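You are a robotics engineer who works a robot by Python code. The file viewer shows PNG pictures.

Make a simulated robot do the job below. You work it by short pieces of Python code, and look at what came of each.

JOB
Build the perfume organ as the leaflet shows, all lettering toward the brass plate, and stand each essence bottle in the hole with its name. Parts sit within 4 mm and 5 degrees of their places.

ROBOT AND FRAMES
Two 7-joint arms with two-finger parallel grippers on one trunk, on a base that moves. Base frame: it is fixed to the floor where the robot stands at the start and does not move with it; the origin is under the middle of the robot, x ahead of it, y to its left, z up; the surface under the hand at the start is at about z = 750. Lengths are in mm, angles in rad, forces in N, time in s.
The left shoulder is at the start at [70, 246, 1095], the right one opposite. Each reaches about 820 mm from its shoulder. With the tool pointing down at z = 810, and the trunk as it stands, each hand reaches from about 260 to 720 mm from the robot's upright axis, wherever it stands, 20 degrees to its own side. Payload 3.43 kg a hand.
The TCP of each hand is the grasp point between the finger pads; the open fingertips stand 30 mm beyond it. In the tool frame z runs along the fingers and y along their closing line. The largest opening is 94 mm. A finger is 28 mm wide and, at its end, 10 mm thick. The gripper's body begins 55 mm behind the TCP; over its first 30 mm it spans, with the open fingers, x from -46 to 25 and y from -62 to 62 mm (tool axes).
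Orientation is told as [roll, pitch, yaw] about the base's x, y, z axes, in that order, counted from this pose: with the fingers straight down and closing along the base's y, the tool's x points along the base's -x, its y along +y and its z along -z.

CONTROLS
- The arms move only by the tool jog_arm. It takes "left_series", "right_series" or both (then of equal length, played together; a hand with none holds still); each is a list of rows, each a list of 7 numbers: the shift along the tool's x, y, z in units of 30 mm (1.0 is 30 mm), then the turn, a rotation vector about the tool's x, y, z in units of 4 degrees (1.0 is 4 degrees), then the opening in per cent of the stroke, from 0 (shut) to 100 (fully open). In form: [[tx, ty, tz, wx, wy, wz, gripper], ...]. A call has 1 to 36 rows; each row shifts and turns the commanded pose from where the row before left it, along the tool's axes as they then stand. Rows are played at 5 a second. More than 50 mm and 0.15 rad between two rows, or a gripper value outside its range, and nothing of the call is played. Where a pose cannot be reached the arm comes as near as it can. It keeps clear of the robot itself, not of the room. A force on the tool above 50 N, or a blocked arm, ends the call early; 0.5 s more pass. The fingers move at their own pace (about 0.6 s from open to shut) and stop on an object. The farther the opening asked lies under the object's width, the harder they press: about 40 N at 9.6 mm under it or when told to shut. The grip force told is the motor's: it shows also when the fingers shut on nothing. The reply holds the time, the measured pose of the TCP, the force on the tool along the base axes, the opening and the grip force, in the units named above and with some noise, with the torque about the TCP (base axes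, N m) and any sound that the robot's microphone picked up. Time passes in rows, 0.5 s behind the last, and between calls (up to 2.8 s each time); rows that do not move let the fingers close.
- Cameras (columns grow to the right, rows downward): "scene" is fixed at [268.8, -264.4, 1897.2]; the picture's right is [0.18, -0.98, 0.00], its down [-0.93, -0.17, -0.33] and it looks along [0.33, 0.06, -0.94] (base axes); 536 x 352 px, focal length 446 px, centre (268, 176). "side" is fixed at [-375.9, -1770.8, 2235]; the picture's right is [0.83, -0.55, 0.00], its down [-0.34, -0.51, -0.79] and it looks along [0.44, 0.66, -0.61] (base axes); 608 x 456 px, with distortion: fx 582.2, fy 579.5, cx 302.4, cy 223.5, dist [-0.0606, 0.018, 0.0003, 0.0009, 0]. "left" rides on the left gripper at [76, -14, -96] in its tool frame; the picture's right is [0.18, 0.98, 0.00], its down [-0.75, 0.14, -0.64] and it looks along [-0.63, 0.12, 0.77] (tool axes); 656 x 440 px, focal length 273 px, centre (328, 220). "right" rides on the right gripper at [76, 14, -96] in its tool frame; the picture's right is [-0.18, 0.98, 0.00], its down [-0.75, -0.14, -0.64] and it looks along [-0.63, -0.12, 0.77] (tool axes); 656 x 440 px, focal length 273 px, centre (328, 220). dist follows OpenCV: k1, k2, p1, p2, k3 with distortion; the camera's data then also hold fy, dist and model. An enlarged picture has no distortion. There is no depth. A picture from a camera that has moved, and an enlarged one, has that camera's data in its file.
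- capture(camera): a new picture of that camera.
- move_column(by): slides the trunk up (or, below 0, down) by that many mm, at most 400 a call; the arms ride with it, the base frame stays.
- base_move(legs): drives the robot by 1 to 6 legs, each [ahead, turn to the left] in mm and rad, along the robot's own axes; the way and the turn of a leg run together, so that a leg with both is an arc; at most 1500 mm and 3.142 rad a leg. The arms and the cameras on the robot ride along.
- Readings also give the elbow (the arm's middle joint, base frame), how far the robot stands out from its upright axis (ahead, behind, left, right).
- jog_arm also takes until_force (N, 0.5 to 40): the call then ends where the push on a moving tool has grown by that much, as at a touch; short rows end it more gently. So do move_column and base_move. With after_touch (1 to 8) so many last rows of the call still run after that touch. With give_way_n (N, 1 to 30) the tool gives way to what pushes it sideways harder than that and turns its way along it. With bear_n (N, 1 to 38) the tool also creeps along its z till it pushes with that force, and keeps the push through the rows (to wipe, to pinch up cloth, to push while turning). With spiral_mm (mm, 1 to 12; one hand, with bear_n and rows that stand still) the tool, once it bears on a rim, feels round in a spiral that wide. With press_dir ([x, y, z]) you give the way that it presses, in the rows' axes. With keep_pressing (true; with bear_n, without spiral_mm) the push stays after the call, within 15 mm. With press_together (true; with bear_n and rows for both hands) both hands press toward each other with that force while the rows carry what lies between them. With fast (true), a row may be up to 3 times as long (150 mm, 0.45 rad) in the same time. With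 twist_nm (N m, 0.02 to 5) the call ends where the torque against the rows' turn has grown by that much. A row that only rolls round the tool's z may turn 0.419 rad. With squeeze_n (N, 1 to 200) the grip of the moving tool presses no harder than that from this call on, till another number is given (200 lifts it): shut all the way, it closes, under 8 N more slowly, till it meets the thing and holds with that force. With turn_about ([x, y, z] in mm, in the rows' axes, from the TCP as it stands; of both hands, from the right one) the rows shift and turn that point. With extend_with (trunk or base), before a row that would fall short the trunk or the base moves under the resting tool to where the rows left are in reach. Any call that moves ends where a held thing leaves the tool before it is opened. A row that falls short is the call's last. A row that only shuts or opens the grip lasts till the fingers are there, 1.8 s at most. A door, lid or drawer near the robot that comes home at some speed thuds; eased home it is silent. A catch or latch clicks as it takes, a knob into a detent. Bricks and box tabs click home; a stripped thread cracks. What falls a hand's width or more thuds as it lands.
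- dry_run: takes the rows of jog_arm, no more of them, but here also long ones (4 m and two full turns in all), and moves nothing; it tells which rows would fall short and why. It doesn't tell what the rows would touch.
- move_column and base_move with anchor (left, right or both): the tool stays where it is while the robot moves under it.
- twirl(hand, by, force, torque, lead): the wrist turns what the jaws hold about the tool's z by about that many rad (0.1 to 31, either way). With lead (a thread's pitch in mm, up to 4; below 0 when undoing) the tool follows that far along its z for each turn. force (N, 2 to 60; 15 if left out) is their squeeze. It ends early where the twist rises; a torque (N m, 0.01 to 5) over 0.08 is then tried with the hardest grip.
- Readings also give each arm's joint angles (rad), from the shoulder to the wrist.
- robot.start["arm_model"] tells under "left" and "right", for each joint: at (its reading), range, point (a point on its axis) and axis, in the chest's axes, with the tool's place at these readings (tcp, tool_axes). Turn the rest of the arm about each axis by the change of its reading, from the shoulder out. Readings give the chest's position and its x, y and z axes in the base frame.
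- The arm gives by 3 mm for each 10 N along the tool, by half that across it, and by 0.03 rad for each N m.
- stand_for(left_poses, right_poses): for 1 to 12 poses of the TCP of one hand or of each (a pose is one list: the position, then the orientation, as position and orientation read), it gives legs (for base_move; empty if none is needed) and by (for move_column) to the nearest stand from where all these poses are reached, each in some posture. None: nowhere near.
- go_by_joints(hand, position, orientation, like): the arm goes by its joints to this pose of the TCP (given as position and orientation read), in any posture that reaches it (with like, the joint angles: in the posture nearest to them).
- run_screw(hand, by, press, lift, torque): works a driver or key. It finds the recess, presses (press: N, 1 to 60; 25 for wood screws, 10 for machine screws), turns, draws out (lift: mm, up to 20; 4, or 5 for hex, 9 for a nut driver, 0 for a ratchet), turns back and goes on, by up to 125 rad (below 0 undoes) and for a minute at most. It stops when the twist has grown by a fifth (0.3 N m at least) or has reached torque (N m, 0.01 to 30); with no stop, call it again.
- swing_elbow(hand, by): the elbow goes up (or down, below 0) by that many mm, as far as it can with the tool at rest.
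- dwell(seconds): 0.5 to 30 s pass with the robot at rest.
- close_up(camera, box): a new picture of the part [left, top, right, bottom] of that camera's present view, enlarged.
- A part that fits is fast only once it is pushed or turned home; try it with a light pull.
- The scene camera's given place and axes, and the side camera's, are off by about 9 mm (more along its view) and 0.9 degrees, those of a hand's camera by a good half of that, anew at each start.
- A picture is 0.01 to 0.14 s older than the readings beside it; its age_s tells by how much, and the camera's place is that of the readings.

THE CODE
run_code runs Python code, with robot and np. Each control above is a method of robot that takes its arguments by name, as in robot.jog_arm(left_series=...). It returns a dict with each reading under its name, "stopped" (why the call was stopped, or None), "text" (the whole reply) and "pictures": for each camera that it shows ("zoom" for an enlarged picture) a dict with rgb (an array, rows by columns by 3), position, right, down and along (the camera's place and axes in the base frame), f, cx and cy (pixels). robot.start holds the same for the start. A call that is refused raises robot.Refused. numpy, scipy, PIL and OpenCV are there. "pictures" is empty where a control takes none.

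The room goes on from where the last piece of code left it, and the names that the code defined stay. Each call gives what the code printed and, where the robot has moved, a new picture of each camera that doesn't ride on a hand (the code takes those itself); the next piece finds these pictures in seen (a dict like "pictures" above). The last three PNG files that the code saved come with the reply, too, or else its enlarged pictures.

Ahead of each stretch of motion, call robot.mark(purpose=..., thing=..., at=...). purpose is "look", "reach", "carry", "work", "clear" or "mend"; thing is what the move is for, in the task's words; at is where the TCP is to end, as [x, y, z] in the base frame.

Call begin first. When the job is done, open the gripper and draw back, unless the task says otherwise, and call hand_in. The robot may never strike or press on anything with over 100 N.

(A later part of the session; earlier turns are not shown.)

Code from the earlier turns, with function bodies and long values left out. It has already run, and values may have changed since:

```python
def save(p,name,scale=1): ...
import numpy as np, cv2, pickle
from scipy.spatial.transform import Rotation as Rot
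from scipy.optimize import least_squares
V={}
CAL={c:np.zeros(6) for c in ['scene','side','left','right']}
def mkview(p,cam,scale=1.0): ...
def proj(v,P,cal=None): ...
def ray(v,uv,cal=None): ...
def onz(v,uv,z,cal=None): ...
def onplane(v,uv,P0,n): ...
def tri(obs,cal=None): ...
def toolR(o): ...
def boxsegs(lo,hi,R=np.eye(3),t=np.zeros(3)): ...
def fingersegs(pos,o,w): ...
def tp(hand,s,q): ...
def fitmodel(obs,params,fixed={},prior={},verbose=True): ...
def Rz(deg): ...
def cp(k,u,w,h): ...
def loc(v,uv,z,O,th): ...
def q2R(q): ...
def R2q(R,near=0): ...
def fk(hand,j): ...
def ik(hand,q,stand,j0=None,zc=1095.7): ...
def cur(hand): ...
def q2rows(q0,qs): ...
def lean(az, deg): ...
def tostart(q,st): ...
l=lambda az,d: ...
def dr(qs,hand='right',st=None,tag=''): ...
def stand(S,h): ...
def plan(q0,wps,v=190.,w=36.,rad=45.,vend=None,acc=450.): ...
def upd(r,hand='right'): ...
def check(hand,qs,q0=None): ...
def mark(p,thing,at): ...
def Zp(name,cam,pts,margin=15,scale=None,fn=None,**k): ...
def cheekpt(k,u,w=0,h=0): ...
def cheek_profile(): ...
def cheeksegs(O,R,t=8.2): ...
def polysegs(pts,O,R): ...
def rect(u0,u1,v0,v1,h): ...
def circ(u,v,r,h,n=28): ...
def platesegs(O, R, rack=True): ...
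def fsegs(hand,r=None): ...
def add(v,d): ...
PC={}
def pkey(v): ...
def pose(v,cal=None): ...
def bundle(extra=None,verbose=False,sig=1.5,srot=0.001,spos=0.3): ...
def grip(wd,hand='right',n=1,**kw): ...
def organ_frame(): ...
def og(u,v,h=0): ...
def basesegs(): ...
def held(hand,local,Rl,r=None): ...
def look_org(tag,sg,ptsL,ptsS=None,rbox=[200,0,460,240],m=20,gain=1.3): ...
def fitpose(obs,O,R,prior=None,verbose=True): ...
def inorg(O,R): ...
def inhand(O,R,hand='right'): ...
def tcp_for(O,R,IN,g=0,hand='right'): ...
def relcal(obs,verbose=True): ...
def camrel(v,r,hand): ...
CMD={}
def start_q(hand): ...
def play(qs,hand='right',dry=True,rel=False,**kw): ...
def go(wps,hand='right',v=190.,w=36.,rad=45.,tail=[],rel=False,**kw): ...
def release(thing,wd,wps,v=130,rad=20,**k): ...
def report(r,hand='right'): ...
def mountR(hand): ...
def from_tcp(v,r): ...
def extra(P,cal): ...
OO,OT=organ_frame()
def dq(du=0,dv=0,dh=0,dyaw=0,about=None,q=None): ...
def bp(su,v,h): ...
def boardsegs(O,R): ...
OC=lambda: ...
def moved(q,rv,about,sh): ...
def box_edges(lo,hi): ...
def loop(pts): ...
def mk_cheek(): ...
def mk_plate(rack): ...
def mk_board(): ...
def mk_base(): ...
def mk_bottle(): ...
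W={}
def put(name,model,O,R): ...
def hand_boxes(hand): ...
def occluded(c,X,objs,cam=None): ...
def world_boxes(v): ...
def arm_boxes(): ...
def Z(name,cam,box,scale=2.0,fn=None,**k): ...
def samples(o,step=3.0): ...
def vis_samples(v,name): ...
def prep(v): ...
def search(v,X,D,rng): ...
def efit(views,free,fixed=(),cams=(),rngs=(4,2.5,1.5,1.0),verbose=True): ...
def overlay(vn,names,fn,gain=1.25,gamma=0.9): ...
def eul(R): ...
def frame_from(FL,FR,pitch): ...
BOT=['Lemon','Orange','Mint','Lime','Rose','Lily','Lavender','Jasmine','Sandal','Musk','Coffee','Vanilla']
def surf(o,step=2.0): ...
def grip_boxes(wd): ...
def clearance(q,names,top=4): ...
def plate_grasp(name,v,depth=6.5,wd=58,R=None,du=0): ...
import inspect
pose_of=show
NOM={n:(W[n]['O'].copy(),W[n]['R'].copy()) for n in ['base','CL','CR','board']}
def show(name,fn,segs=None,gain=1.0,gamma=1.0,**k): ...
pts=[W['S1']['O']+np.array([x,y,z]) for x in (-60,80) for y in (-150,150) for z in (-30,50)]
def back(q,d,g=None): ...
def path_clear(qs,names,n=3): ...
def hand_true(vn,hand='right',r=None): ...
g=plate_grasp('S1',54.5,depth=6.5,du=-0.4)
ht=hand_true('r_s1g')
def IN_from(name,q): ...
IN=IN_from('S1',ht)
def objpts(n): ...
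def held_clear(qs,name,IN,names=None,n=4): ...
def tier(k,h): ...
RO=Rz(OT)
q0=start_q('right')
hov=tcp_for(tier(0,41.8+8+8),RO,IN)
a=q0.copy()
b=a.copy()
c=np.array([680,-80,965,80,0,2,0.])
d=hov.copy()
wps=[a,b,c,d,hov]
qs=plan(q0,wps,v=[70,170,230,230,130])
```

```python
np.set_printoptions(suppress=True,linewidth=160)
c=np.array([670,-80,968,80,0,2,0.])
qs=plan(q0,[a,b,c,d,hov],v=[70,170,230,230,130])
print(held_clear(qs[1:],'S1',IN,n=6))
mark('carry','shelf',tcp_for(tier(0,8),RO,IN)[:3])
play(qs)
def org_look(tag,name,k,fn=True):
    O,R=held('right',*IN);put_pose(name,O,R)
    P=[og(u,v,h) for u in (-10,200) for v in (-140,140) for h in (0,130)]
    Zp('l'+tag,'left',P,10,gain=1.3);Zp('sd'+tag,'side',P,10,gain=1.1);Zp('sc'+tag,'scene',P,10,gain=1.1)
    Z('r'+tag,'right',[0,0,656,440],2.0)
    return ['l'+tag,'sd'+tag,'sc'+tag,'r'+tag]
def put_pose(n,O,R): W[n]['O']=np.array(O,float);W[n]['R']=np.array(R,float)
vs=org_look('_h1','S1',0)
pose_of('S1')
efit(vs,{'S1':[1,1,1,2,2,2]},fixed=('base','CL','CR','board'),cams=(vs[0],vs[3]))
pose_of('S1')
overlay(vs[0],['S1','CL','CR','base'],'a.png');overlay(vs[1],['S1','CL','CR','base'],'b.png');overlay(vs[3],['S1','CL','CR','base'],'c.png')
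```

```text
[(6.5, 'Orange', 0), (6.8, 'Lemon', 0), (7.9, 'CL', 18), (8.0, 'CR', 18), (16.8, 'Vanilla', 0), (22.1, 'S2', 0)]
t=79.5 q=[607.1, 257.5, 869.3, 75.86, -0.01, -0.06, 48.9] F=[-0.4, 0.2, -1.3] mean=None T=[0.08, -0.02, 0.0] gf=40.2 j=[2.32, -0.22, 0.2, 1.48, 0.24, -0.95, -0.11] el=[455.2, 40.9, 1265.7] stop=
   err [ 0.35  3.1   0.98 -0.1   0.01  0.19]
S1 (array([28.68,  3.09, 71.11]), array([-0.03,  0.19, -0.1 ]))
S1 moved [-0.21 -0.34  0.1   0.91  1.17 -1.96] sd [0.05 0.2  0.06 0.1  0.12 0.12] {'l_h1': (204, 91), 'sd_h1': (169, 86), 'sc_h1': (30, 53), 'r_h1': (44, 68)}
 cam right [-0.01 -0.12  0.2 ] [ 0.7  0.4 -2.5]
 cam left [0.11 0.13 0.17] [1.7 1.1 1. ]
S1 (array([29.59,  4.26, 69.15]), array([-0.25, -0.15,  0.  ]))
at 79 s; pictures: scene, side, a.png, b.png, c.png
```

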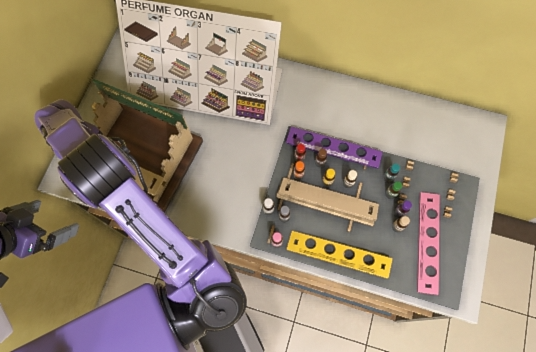

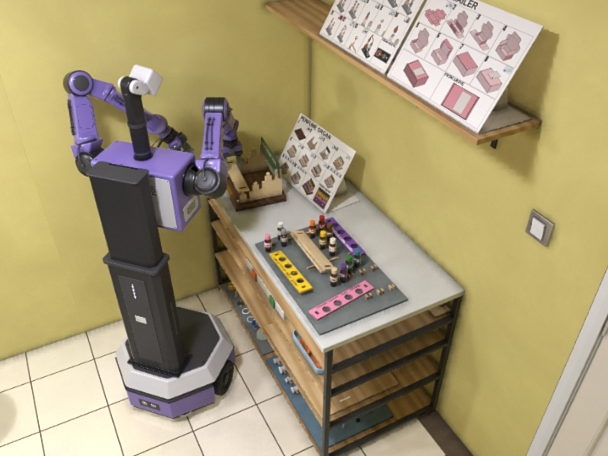

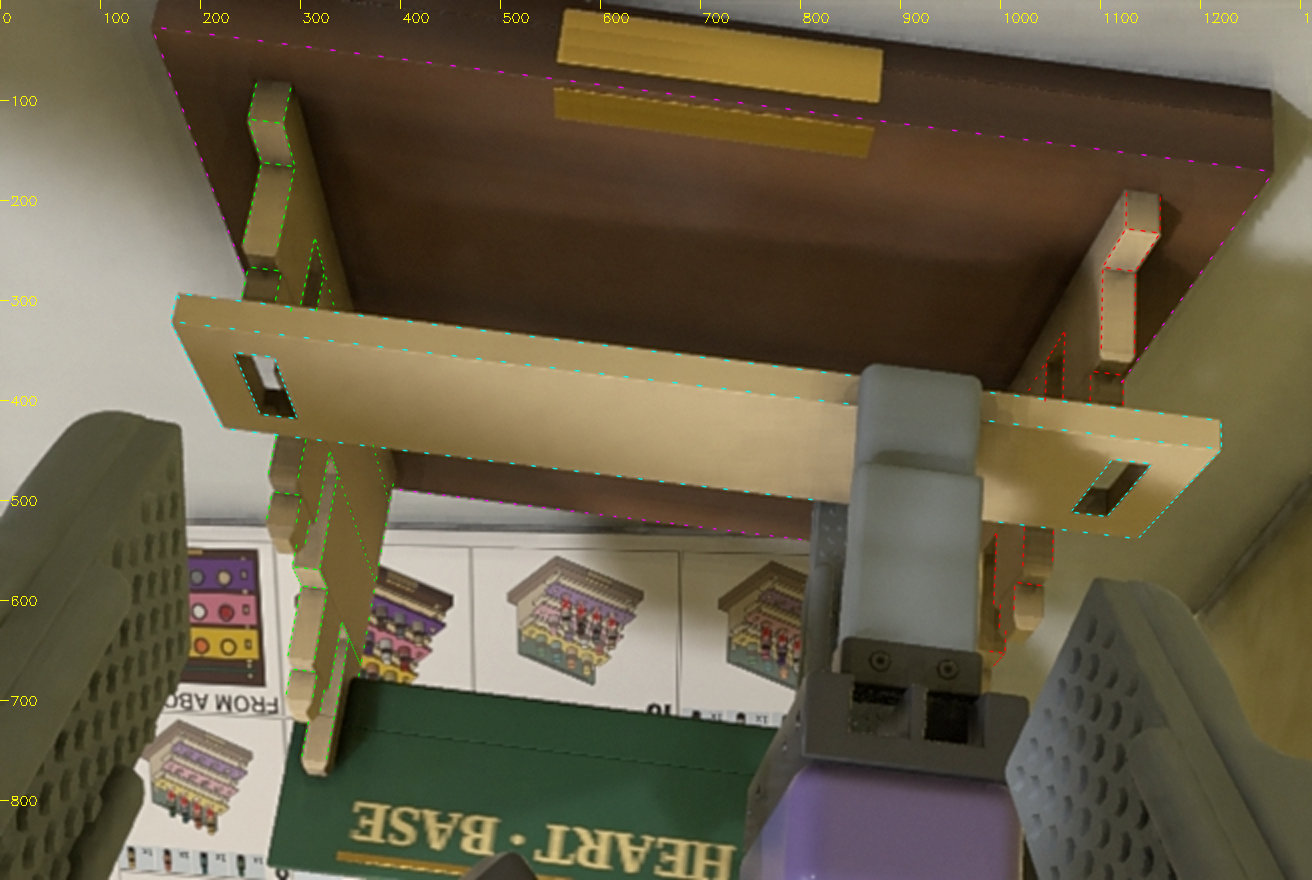

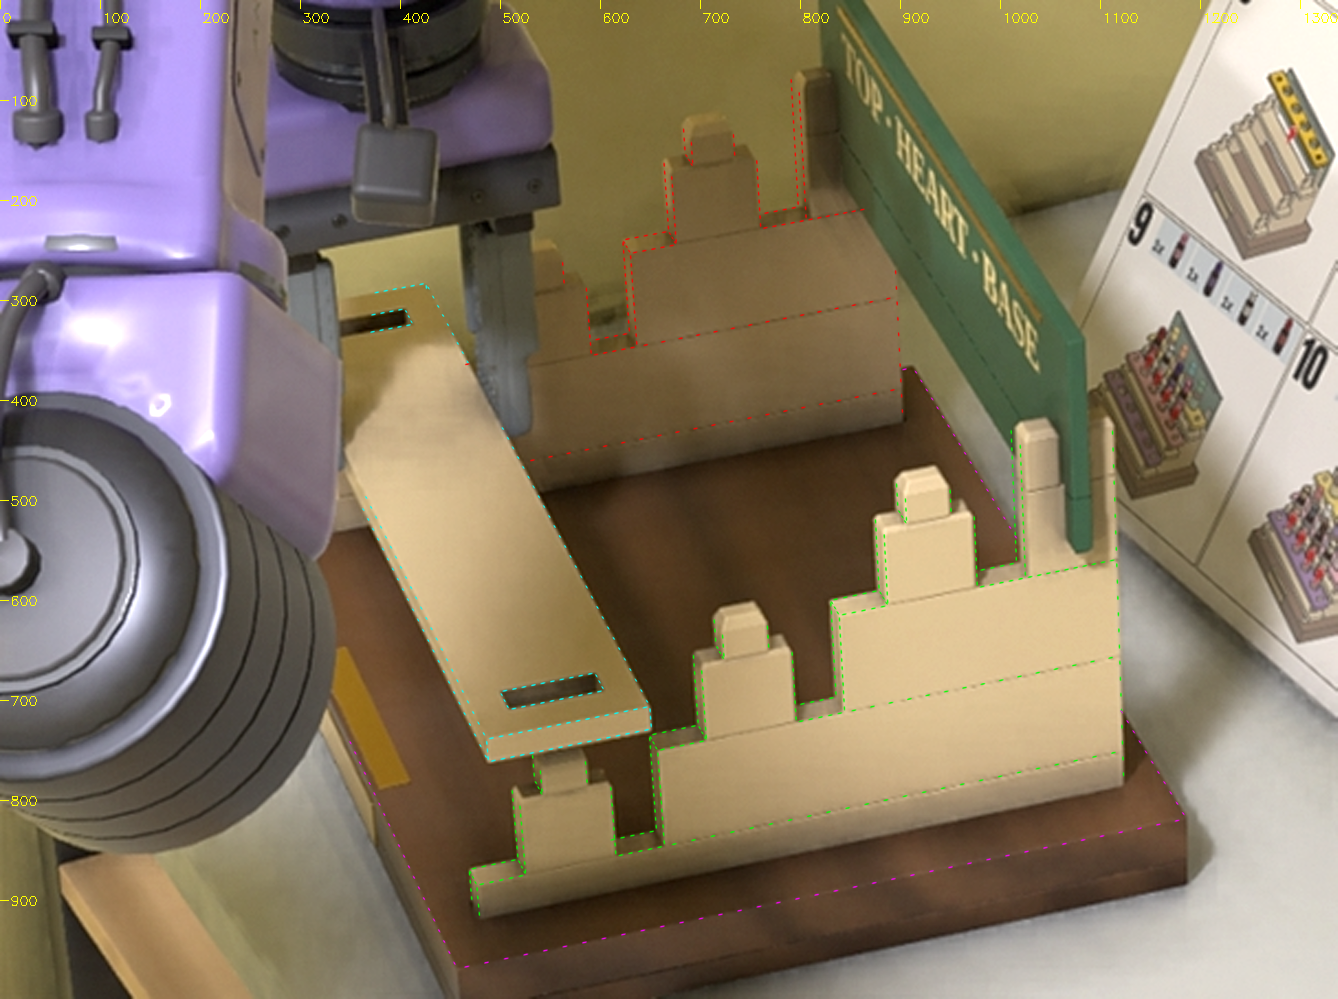

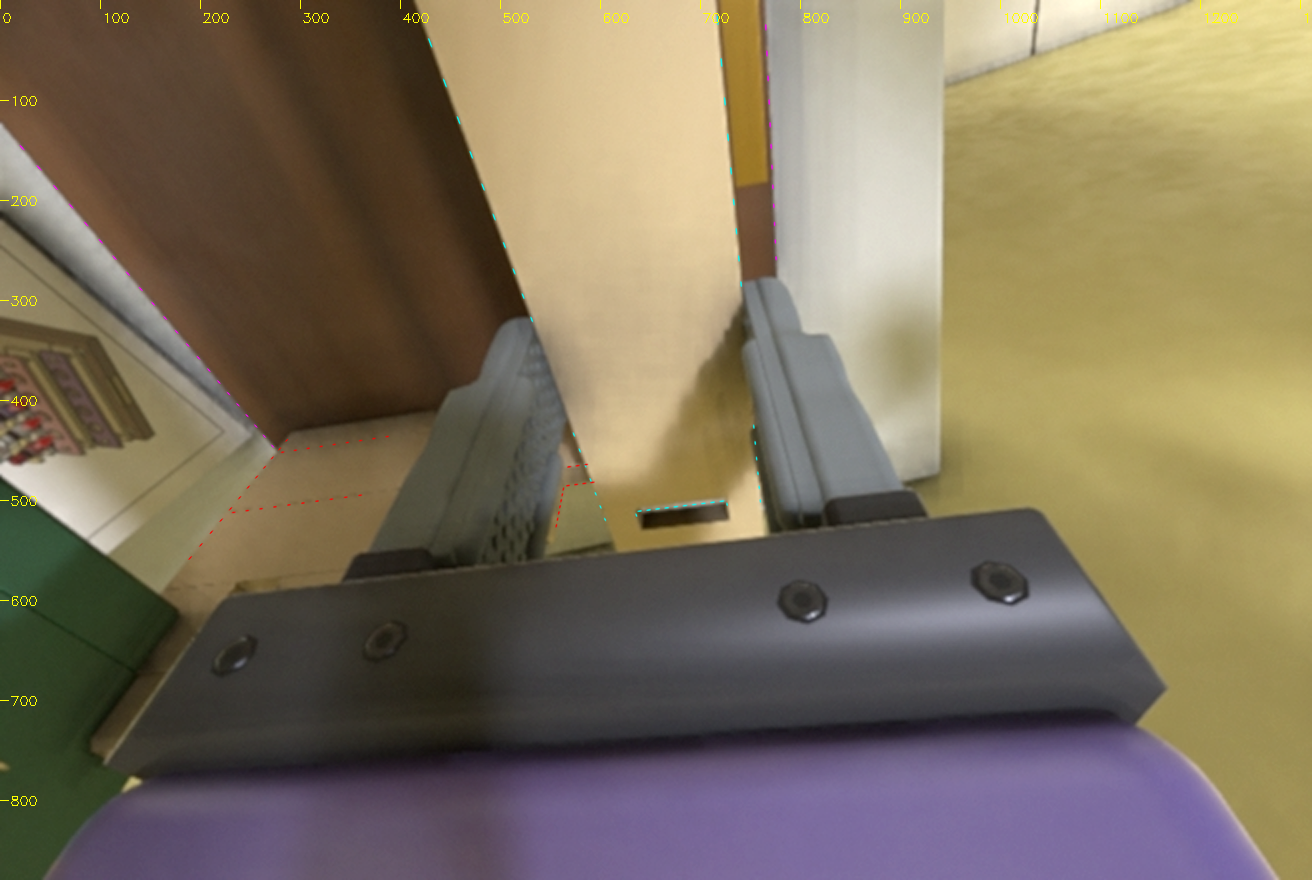

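```python
def tabs(k,h):
    loc_=np.array([29.25+58.5*k,0,16.3+12.3+34.8*k+h])
    return [W[n]['O']+W[n]['R']@loc_ for n in ('CL','CR')]
def target(k,h,hc=30):
    """plate pose with its top h above the step, centred on the tabs as measured at height hc"""
    L,R_=tabs(k,hc);c=(L+R_)/2;d=L-R_
    yaw=np.degrees(np.arctan2(d[1],d[0]))-90
    return np.array([c[0],c[1],tier(k,h)[2]]),Rz(yaw)
def to_pose(name,O,R,q=None,g=None):
    q=start_q('right') if q is None else q
    D=R@W[name]['R'].T
    return np.array([*(O+D@(q[:3]-W[name]['O'])),*R2q(D@q2R(q),q[3]),q[6] if g is None else g])
Ot,Rt_=target(0,8);print(inorg(Ot,Rt_))
q1=to_pose('S1',*target(0,41.8+8+3));q2=to_pose('S1',*target(0,8-1.5))
print(start_q('right').round(1),q1.round(1),q2.round(1))
QH=start_q('right');WH=(W['S1']['O'].copy(),W['S1']['R'].copy())
r=go([q1,q2],v=[30,60],rad=2,until_force=7)
```

```text
(array([28.61, -0.23, 20.3 ]), array([0.  , 0.  , 0.28]))
[606.7 254.4 868.3  76.   -0.   -0.2   0. ] [604.5 250.2 864.5  76.2   0.2  -0.2   0. ] [604.5 250.2 818.2  76.2   0.2  -0.2   0. ]
t=82.4 q=[607.0, 250.6, 821.2, 76.03, 0.14, -0.15, 48.9] F=[0.2, 2.4, 1.9] mean=None T=[0.05, -0.01, -0.01] gf=40.1 j=[2.22, -0.23, 0.18, 1.49, 0.21, -0.83, -0.15] el=[467.0, 53.8, 1243.7] stop=stopped in row 6 (right hand): the force on the tool changed by as much as was asked; the commanded pose now lies on the row's line, as far along as t
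   err [ 0.    0.    0.   -0.21 -0.11  0.  ]
at 82 s; pictures: scene, side
```

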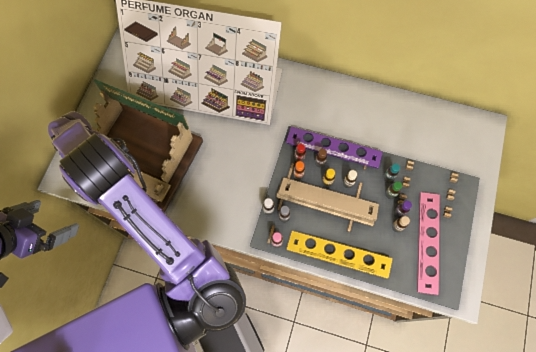

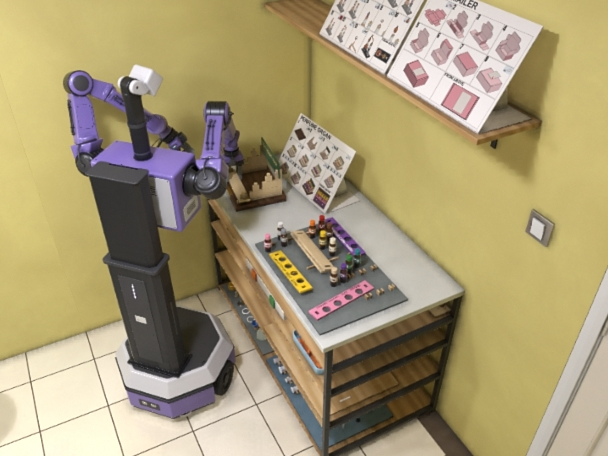

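```python
vs=org_look('_p1','S1',0)
efit(vs,{'S1':[1,1,1,2,2,2],'CL':[1,.2,.2,.5,.5,.2],'CR':[1,.2,.2,.5,.5,.2]},fixed=('base','board'),cams=(vs[0],vs[3]))
for n in ('S1','CL','CR'):pose_of(n)
ht=hand_true(vs[3]);print(ht.round(1),CMD['right'].round(1))
overlay(vs[0],['S1','CL','CR','base'],'a.png')
Zp('sc_s2','scene',pts,10);Zp('sd_s2','side',pts,10)
efit(['sc_s2','sd_s2'],{'S2':[2,2,2,2,2,2],'S3':[2,2,2,2,2,2],'Lemon':[.01,.01,.01,2,2,.3]},fixed=('yellow','Coffee','Musk','Jasmine','Orange','purple','Vanilla'))
for n in ('S2','S3'): print(n,W[n]['O'].round(1),eul(W[n]['R']))
overlay('sc_s2',['S2','S3','Lemon'],'b.png');overlay('sd_s2',['S2','S3','Lemon'],'c.png')
```

```text
S1 moved [-0.16 -0.37 -0.12 -1.54 -0.28 -0.5 ] sd [0.08 0.26 0.07 0.11 0.21 0.19] {'l_p1': (156, 57), 'sd_p1': (163, 82), 'sc_p1': (14, 7), 'r_p1': (40, 100)}
CL moved [ 1.47 -0.09 -0.2   0.19 -0.66  0.06] sd [0.28 0.1  0.12 0.14 0.32 0.17] {'l_p1': (58, 34), 'sd_p1': (167, 65), 'sc_p1': (73, 54), 'r_p1': (15, 46)}
CR moved [ 0.15  0.38 -0.14 -0.21 -0.7  -0.16] sd [0.14 0.07 0.08 0.1  0.22 0.15] {'l_p1': (150, 55), 'sd_p1': (293, 78), 'sc_p1': (231, 47)}
 cam left [ 0.18  0.16 -0.23] [0.4 0.5 2.2]
 cam right [ 0.03 -0.03  0.05] [-1.3  0.8 -1.3]
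S1 (array([28.88, -3.85, 22.35]), array([-0.01, -0.24, -0.05]))
CL (array([ -0.65, 111.6 , -16.37]), array([ 1.7 , -0.43, -0.14]))
CR (array([   0.02, -113.36,  -16.63]), array([ 0.03,  0.06, -0.11]))
[605.7 251.5 819.9  76.1   0.2  -0.2  48.9] [607.  250.6 821.2  76.2   0.2  -0.2   0. ]
S2 moved [-0.09 -5.53 -0.1   0.02 -0.    1.78] sd [0.05 0.21 0.07 0.14 0.08 0.1 ] {'sc_s2': (225, 74), 'sd_s2': (223, 74)}
S3 moved [-0.08  1.12 -0.1   0.23  0.06 -0.69] sd [0.12 0.76 0.13 0.26 0.17 0.37] {'sc_s2': (121, 83), 'sd_s2': (127, 74)}
Lemon moved [-0.   -0.   -0.   -0.14 -0.21  0.06] sd [0.01 0.01 0.01 0.14 0.12 0.22] {'sc_s2': (61, 83), 'sd_s2': (61, 72)}
S2 [ 630.1 -349.1  781.6] [-5.95 19.14  0.43]
S3 [ 619.2 -344.7  773.3] [-7.1  24.98 -0.06]
at 82 s; pictures: a.png, b.png, c.png
```

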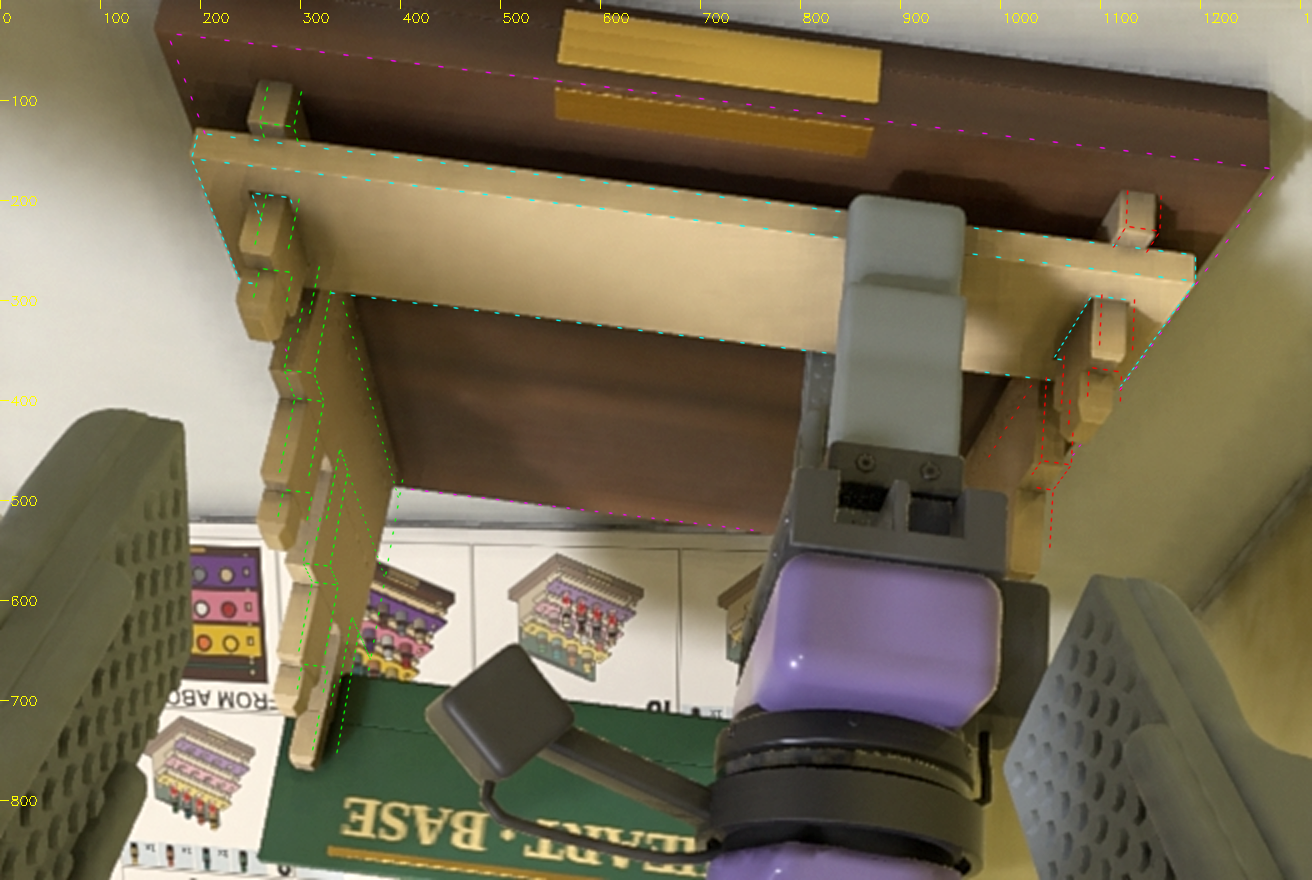

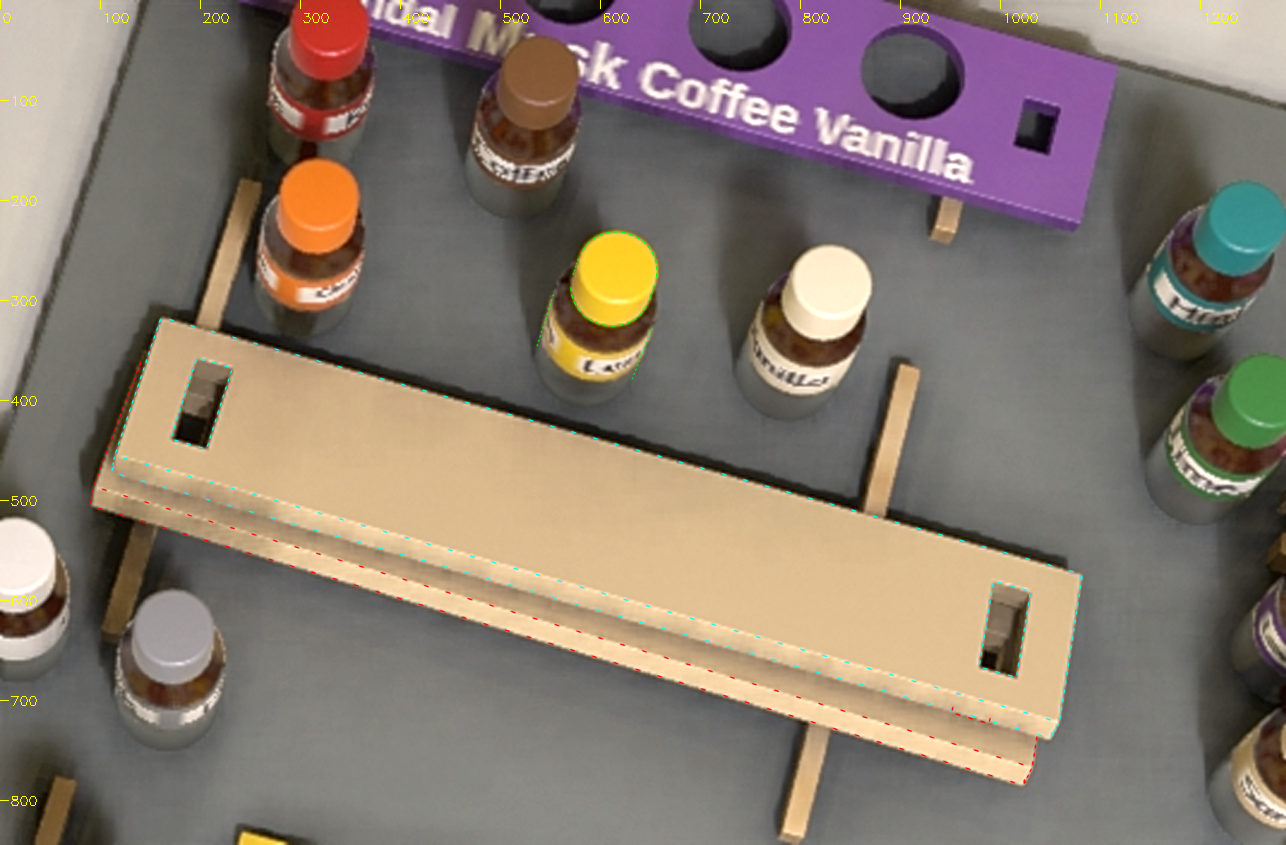

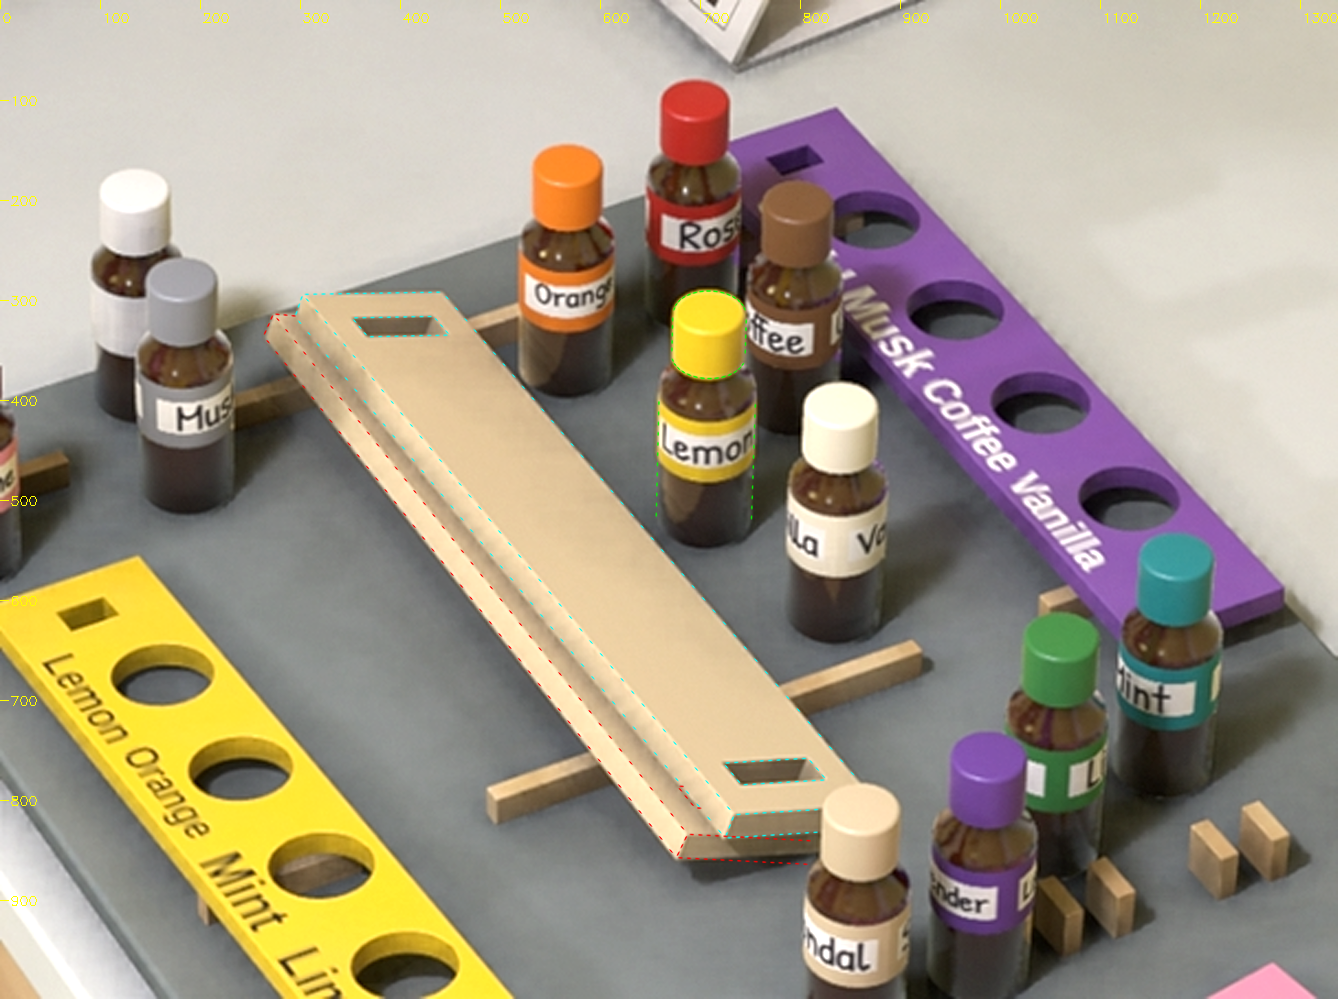

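```python
for n in ('l_b9','l_h1','l_p1'):
    R_,p_=pose(V[n]);print(n,pkey(V[n]),V[n]['p'].round(2),p_.round(2),np.degrees(Rot.from_matrix(R_@pose(V['l_h1'])[0].T).as_rotvec()).round(2))
LREF=['l_h1']
def pin(vn):
    ref=V[LREF[0]];v=V[vn];k0=pkey(ref)
    R1,p1=pose(ref);k=pkey(v)
    def res(x):
        R_,p_=pose(v,{**CAL,**PC,k:np.r_[x[:3]/100,x[3:]]})
        return np.r_[Rot.from_matrix(R_@R1.T).as_rotvec()*100,p_-p1]
    x=least_squares(res,np.zeros(6)).x;PC[k]=np.r_[x[:3]/100,x[3:]]
def org_look(tag,name=None,P=None):
    if name: put_pose(name,*held('right',*IN))
    P=P or [og(u,v,h) for u in (-10,200) for v in (-140,140) for h in (0,130)]
    Zp('l'+tag,'left',P,10,gain=1.3);pin('l'+tag);Zp('sd'+tag,'side',P,10,gain=1.1);Zp('sc'+tag,'scene',P,10,gain=1.1)
    Z('r'+tag,'right',[0,0,656,440],2.0)
    return ['l'+tag,'sd'+tag,'sc'+tag,'r'+tag]
pin('l_p1')
for n in ('CL','CR'): put_pose(n,NOM[n][0],NOM[n][1]@Rot.from_rotvec(np.radians([1.2,0,0])).as_matrix())
put_pose('S1',og(29,-1.3,20.3),RO)
efit(vs[:3],{'S1':[1,1,1,2,2,2],'CL':[1,.2,.2,.5,.5,.2],'CR':[1,.2,.2,.5,.5,.2],'board':[1,1,1,2,3,1]},fixed=('base',),cams=(vs[0],))
for n in ('S1','CL','CR','board'):pose_of(n)
overlay(vs[0],['S1','CL','CR','base','board'],'a.png');overlay(vs[1],['S1','CL','CR','base','board'],'b.png')
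```

```text
l_b9 ('left', np.float64(289.4), np.float64(268.8), np.float64(1028.4)) [ 289.41  268.85 1028.37] [ 291.25  272.04 1026.32] [ 0.   -0.01  0.01]
l_h1 ('left', np.float64(289.2), np.float64(268.9), np.float64(1028.4)) [ 289.21  268.95 1028.37] [ 291.2   272.24 1026.43] [0. 0. 0.]
l_p1 ('left', np.float64(289.1), np.float64(269.1), np.float64(1028.3)) [ 289.11  269.15 1028.27] [ 289.81  271.83 1027.57] [ 0.08  0.03 -0.4 ]
S1 moved [ 0.05 -0.44  0.05  0.31 -0.15  0.75] sd [0.07 0.22 0.07 0.11 0.15 0.16] {'l_p1': (167, 73), 'sd_p1': (164, 82), 'sc_p1': (28, 50)}
CL moved [ 0.48 -0.13 -0.13 -0.67 -0.1   0.01] sd [0.25 0.1  0.11 0.14 0.27 0.17] {'l_p1': (85, 74), 'sd_p1': (162, 54), 'sc_p1': (74, 63)}
CR moved [ 0.83 -0.31 -0.12  0.04  0.09  0.01] sd [0.12 0.07 0.08 0.1  0.17 0.14] {'l_p1': (256, 82), 'sd_p1': (286, 77), 'sc_p1': (231, 71)}
board moved [-0.18  0.13 -0.21  0.27 -3.98 -0.29] sd [0.15 0.11 0.06 0.14 0.21 0.27] {'l_p1': (53, 81), 'sd_p1': (157, 78), 'sc_p1': (189, 56)}
 cam left [0.01 0.08 0.05] [1.2 2.2 0.3]
S1 (array([29.31, -1.45, 21.05]), array([ 0.05, -0.44,  0.05]))
CL (array([ -0.67, 112.2 , -16.3 ]), array([ 1.68, -0.13, -0.13]))
CR (array([   0.04, -112.21,  -16.28]), array([ 2.03, -0.31, -0.12]))
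board (array([190.37,  -4.45, 167.18]), array([-0.14, -0.59,  0.23]))
at 82 s; pictures: a.png, b.png
```

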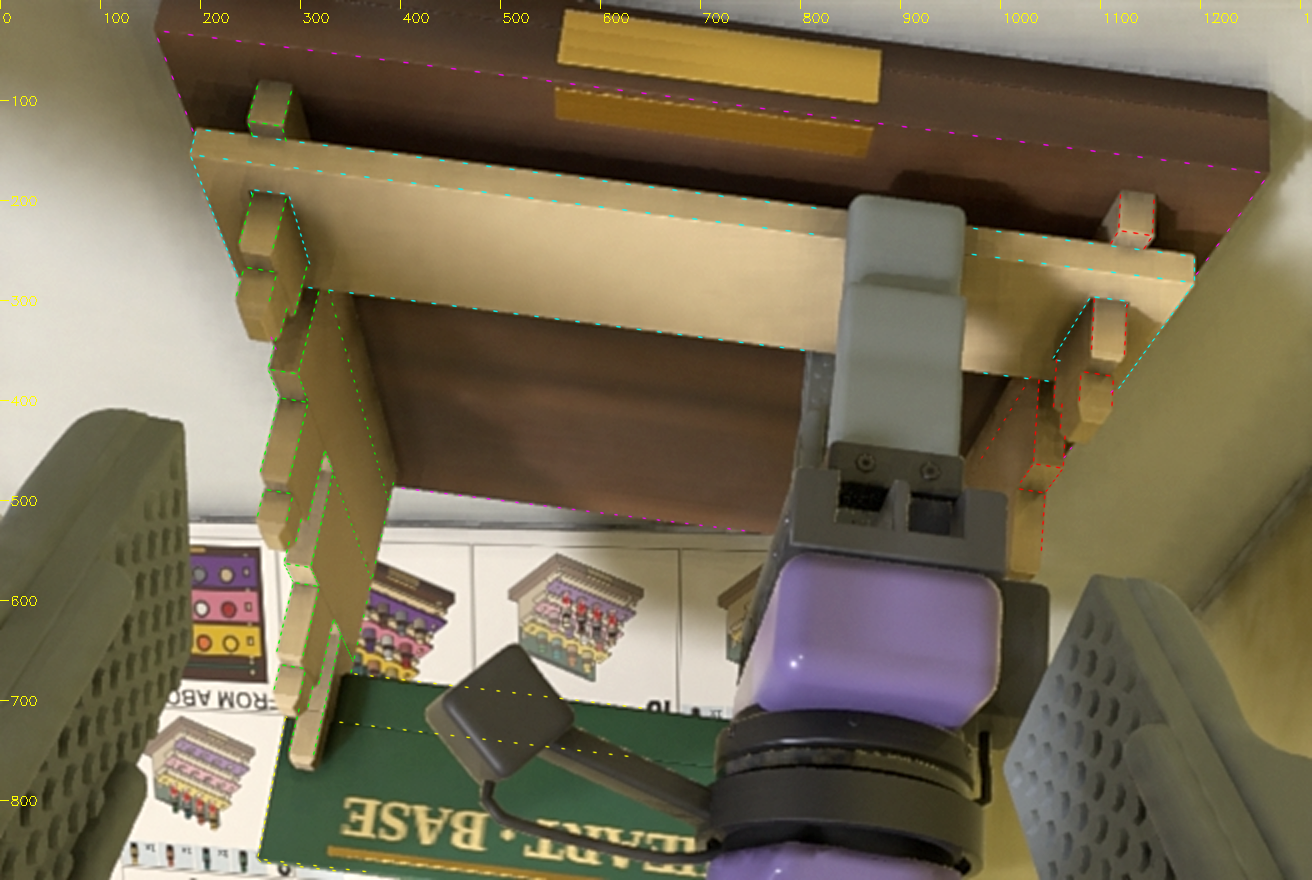

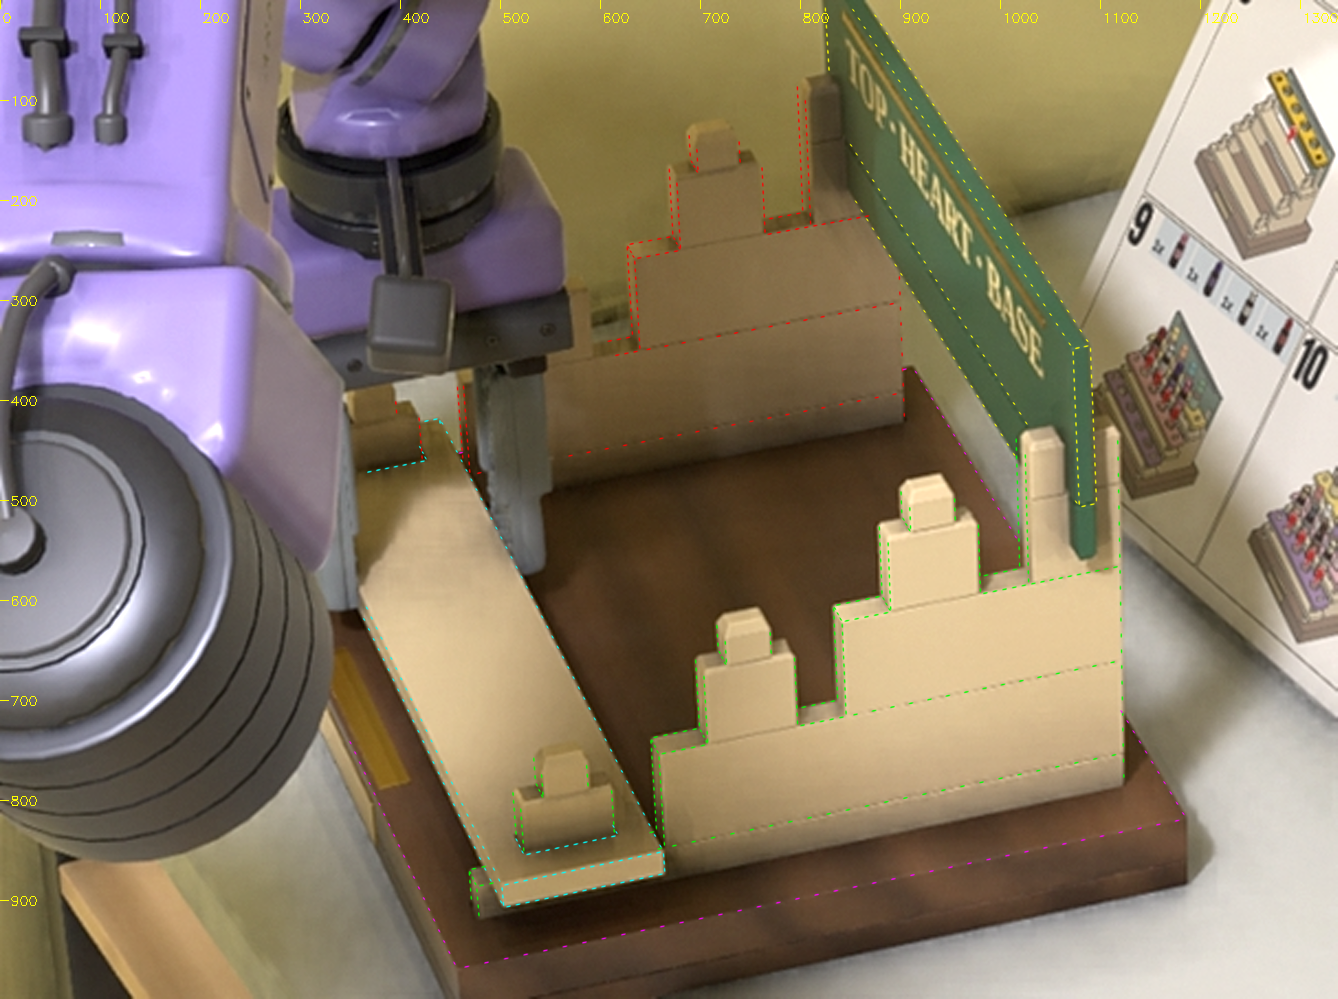

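```python
def Rypr(y,p,r): return Rz(y)@Rot.from_rotvec(np.radians([0,p,0])).as_matrix()@Rot.from_rotvec(np.radians([r,0,0])).as_matrix()
print(eul(Rypr(-7,19.1,0.1)))
put_pose('S3',[620.3,-344.8,776.0],Rypr(-7,19.1,0.1))
efit(['sc_s2','sd_s2'],{'S2':[1,1,1,1,1,1],'S3':[1,.3,1,1,1,1],'Orange':[.01,.01,.01,2,2,.3]},fixed=('yellow','Coffee','Musk','Jasmine','Lemon','purple','Vanilla'),rngs=(2.5,1.5,1))
for n in ('S2','S3'): print(n,W[n]['O'].round(1),eul(W[n]['R']))
MAT=[n for n in W if n not in ('base','CL','CR','board','S1')]
for v in (54,50,58,-16,-85):
    g=plate_grasp('S2',v);print(v,g.round(1),clearance(g,[n for n in MAT if n!='S2']))
    R_=W['S2']['R']@Rot.from_rotvec(np.radians([0,-5,0])).as_matrix()
    g=plate_grasp('S2',v,R=R_);print('   less',g.round(1),clearance(g,[n for n in MAT if n!='S2']))
print(grip_boxes(49))
```

```text
[-7.  19.1  0.1]
S2 moved [-0.   -0.29 -0.01 -0.1  -0.   -0.  ] sd [0.05 0.21 0.07 0.13 0.08 0.11] {'sc_s2': (225, 81), 'sd_s2': (223, 81)}
S3 moved [-0.01  0.14  0.18 -0.21 -0.16 -0.79] sd [0.11 0.27 0.12 0.24 0.14 0.27] {'sc_s2': (120, 64), 'sd_s2': (120, 55)}
Orange moved [ 0.    0.   -0.    0.81 -0.21  0.  ] sd [0.01 0.01 0.01 0.16 0.13 0.2 ] {'sc_s2': (61, 77), 'sd_s2': (63, 80)}
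S2 [ 630.  -349.1  781.6] [-5.96 18.84  0.43]
S3 [ 619.8 -344.9  775.3] [-6.81 19.24  0.15]
54 [ 643.2 -296.3  804.2   84.     2.4   18.7   58. ] [(2.7, 'S3', 'tip+'), (9.4, 'Lemon', 'body'), (9.9, 'Lemon', 'fin-'), (11.0, 'Orange', 'fin-')]
   less [ 641.3 -296.1  804.8   84.     1.9   13.7   58. ] [(-0.2, 'S3', 'tip+'), (9.9, 'Lemon', 'fin-'), (11.0, 'Orange', 'fin-'), (12.1, 'Lemon', 'body')]
50 [ 642.8 -300.3  804.2   84.     2.4   18.7   58. ] [(2.7, 'S3', 'tip+'), (5.9, 'Lemon', 'fin-'), (7.6, 'Lemon', 'body'), (8.8, 'Lemon', 'tip-')]
   less [ 640.9 -300.1  804.7   84.     1.9   13.7   58. ] [(-0.2, 'S3', 'tip+'), (5.9, 'Lemon', 'fin-'), (8.9, 'Lemon', 'tip-'), (10.8, 'Lemon', 'body')]
58 [ 643.7 -292.4  804.2   84.     2.4   18.7   58. ] [(2.7, 'S3', 'tip+'), (7.0, 'Orange', 'fin-'), (9.2, 'Orange', 'tip-'), (9.5, 'Orange', 'body')]
   less [ 641.7 -292.2  804.8   84.     1.9   13.7   58. ] [(-0.2, 'S3', 'tip+'), (7.0, 'Orange', 'fin-'), (9.4, 'Orange', 'tip-'), (12.4, 'Orange', 'body')]
-16 [ 635.8 -365.9  803.7   84.     2.4   18.7   58. ] [(-3.2, 'Vanilla', 'fin-'), (0.1, 'Lemon', 'fin-'), (1.7, 'Vanilla', 'body'), (2.7, 'S3', 'tip+')]
   less [ 633.8 -365.7  804.3   84.     1.9   13.7   58. ] [(-1.7, 'Vanilla', 'fin-'), (-0.3, 'S3', 'tip+'), (0.1, 'Lemon', 'fin-'), (3.5, 'Lemon', 'tip-')]
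-85 [ 628.5 -434.6  803.2   84.     2.4   18.7   58. ] [(2.7, 'S3', 'tip+'), (10.2, 'Vanilla', 'body'), (12.9, 'Vanilla', 'box'), (13.3, 'S3', 'tip-')]
   less [ 626.5 -434.3  803.8   84.     1.9   13.7   58. ] [(-0.4, 'S3', 'tip+'), (12.5, 'Vanilla', 'body'), (14.5, 'S3', 'tip-'), (15.5, 'Vanilla', 'fin-')]
{'tip+': ([-14, 24.5, 3], [14, 34.5, 30]), 'tip-': ([-14, -34.5, 3], [14, -24.5, 30]), 'fin+': ([-16, 22.5, -55], [16, 40.0, 3]), 'fin-': ([-16, -40.0, -55], [16, -22.5, 3]), 'body': ([-25, -52, -100], [25, 52, -55]), 'box': ([-46, -35, -115], [-20, 35, -62]), 'cam': ([62, -4, -130], [108, 38, -82]), 'wrist': ([-50, -50, -240], [50, 50, -100])}
at 82 s; pictures: none, as the robot has not moved
```

```python
def relplan(wd,wps,v,rad=45,n_open=1):
    q0=start_q('right');q0[6]=wd
    return [q0.copy() for _ in range(n_open)]+list(plan(q0,wps,v=v,rad=rad))
CMD['right'][:3]=[605.9,250.9,820.0]
q0=start_q('right');g=plate_grasp('S2',54)
a=q0.copy();a[2]+=75;a[6]=57
b=np.array([625,130,960,77,0,2,58.]);c=np.array([675,-90,975,80,1,9,58.])
wps=[a,b,c,back(g,105),back(g,22)]
qs=plan(np.r_[q0[:6],57],wps,v=[150,230,230,230,130])
print(len(qs),path_clear(qs,[n for n in W if n not in('S1',)],4),check('right',qs))
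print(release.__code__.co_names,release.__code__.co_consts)
```

```text
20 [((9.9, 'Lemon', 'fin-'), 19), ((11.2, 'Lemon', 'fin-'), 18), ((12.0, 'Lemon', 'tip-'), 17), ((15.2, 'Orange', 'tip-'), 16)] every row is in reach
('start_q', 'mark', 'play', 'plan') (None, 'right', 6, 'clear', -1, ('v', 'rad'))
at 82 s; pictures: scene, side
```

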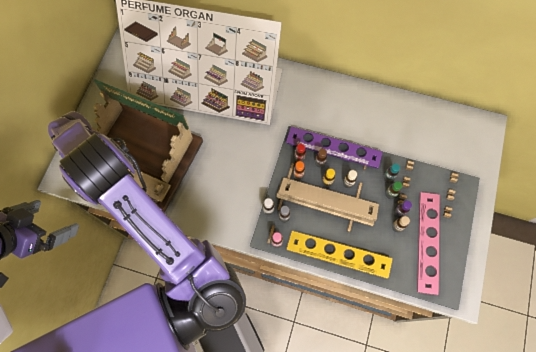

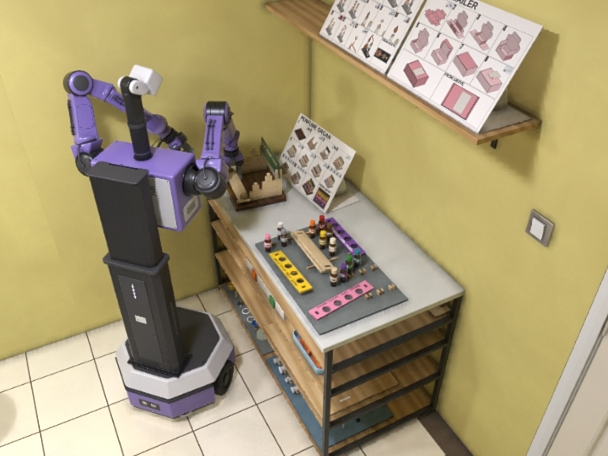

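```python
release('shelf',57,[a],v=150)
mark('reach','shelf',g[:3])
go([b,c,back(g,105),back(g,22)],v=[230,230,230,130])
def mat_look(tag,P):
    Z('r'+tag,'right',[0,0,656,440],2.0);Zp('sd'+tag,'side',P,10);Zp('sc'+tag,'scene',P,10)
    return ['r'+tag,'sd'+tag,'sc'+tag]
vs=mat_look('_s2',pts)
efit(vs,{'S2':[1,1,1,1,1,1]},fixed=('yellow','Lemon','Coffee','Musk','Jasmine','Orange','purple'),cams=(vs[0],))
ht=hand_true(vs[0]);print(ht.round(1),cur('right').round(1),CMD['right'].round(1))
overlay(vs[0],['S2','S3','yellow','Lemon','Coffee','Musk'],'a.png')
vo=org_look('_o1')[:3]
for n in ('CL','CR','board'): put_pose(n,*NOM[n])
put_pose('S1',og(29,0,20.3),RO)
efit(vo,{'S1':[1,1,1,2,2,2],'CL':[1,.2,.2,.5,.5,.2],'CR':[1,.2,.2,.5,.5,.2],'board':[1,1,1,2,3,1]},fixed=('base',),cams=(vo[0],))
for n in ('S1','CL','CR','board'):pose_of(n)
overlay(vo[0],['S1','CL','CR','base','board'],'b.png')
```

```text
t=84.5 q=[603.9, 251.0, 895.2, 76.03, 0.14, -0.15, 57.0] F=[1.0, 0.2, 0.2] mean=None T=[0.02, -0.01, -0.02] gf=0.0 j=[2.4, -0.2, 0.22, 1.53, 0.25, -0.98, -0.1] el=[445.7, 29.3, 1284.3] stop=
   err [-2.    0.1   0.2  -0.21 -0.11  0.  ]
t=88.6 q=[648.3, -299.2, 826.2, 83.83, 2.41, 18.53, 58.4] F=[0.1, -0.4, 0.1] mean=None T=[-0.01, 0.0, 0.02] gf=0.1 j=[2.62, 0.62, -0.88, 1.83, 0.24, -0.98, -1.56] el=[533.8, -220.6, 1280.1] stop=
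   err [-1.98 -1.96  1.18 -0.14  0.03 -0.17]
S2 moved [-0.   -0.19  0.01 -0.16  0.01  0.03] sd [0.05 0.22 0.06 0.11 0.1  0.11] {'r_s2': (119, 57), 'sd_s2': (183, 80), 'sc_s2': (131, 80)}
 cam right [-0.09 -0.19  0.05] [-0.5  0.6 -1.8]
[ 648.  -298.8  824.3   83.9    2.3   18.3   58.4] [ 648.3 -299.2  826.2   83.8    2.4   18.5   58.4] [ 650.3 -297.2  825.    84.     2.4   18.7   58. ]
S1 moved [ 0.13 -0.55 -0.03  0.33 -0.78  0.81] sd [0.06 0.21 0.05 0.09 0.11 0.15] {'l_o1': (188, 79), 'sd_o1': (104, 94), 'sc_o1': (180, 66)}
CL moved [-0.54 -0.18 -0.13 -0.85 -0.54 -0.01] sd [0.16 0.09 0.09 0.13 0.21 0.16] {'l_o1': (243, 65), 'sd_o1': (13, 69), 'sc_o1': (251, 63)}
CR moved [-0.07 -0.32  0.01 -0.01 -0.1  -0.03] sd [0.12 0.07 0.08 0.1  0.17 0.14] {'l_o1': (264, 80), 'sd_o1': (290, 71), 'sc_o1': (279, 63)}
board moved [ 0.   -0.01  0.24 -0.15  0.31  0.13] sd [0.11 0.13 0.05 0.13 0.18 0.17] {'l_o1': (106, 82), 'sd_o1': (56, 66), 'sc_o1': (169, 75)}
 cam left [0.13 0.16 0.11] [1.9 1.3 1.1]
S1 (array([29.33, -0.78, 21.11]), array([ 0.13, -0.55, -0.03]))
CL (array([ -0.85, 111.76, -16.31]), array([-0.54, -0.18, -0.13]))
CR (array([  -0.01, -112.4 ,  -16.33]), array([-0.07, -0.32,  0.01]))
board (array([190.85,   0.31, 167.33]), array([ 0.  , -0.01,  0.24]))
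at 89 s; pictures: scene, side, a.png, b.png
```

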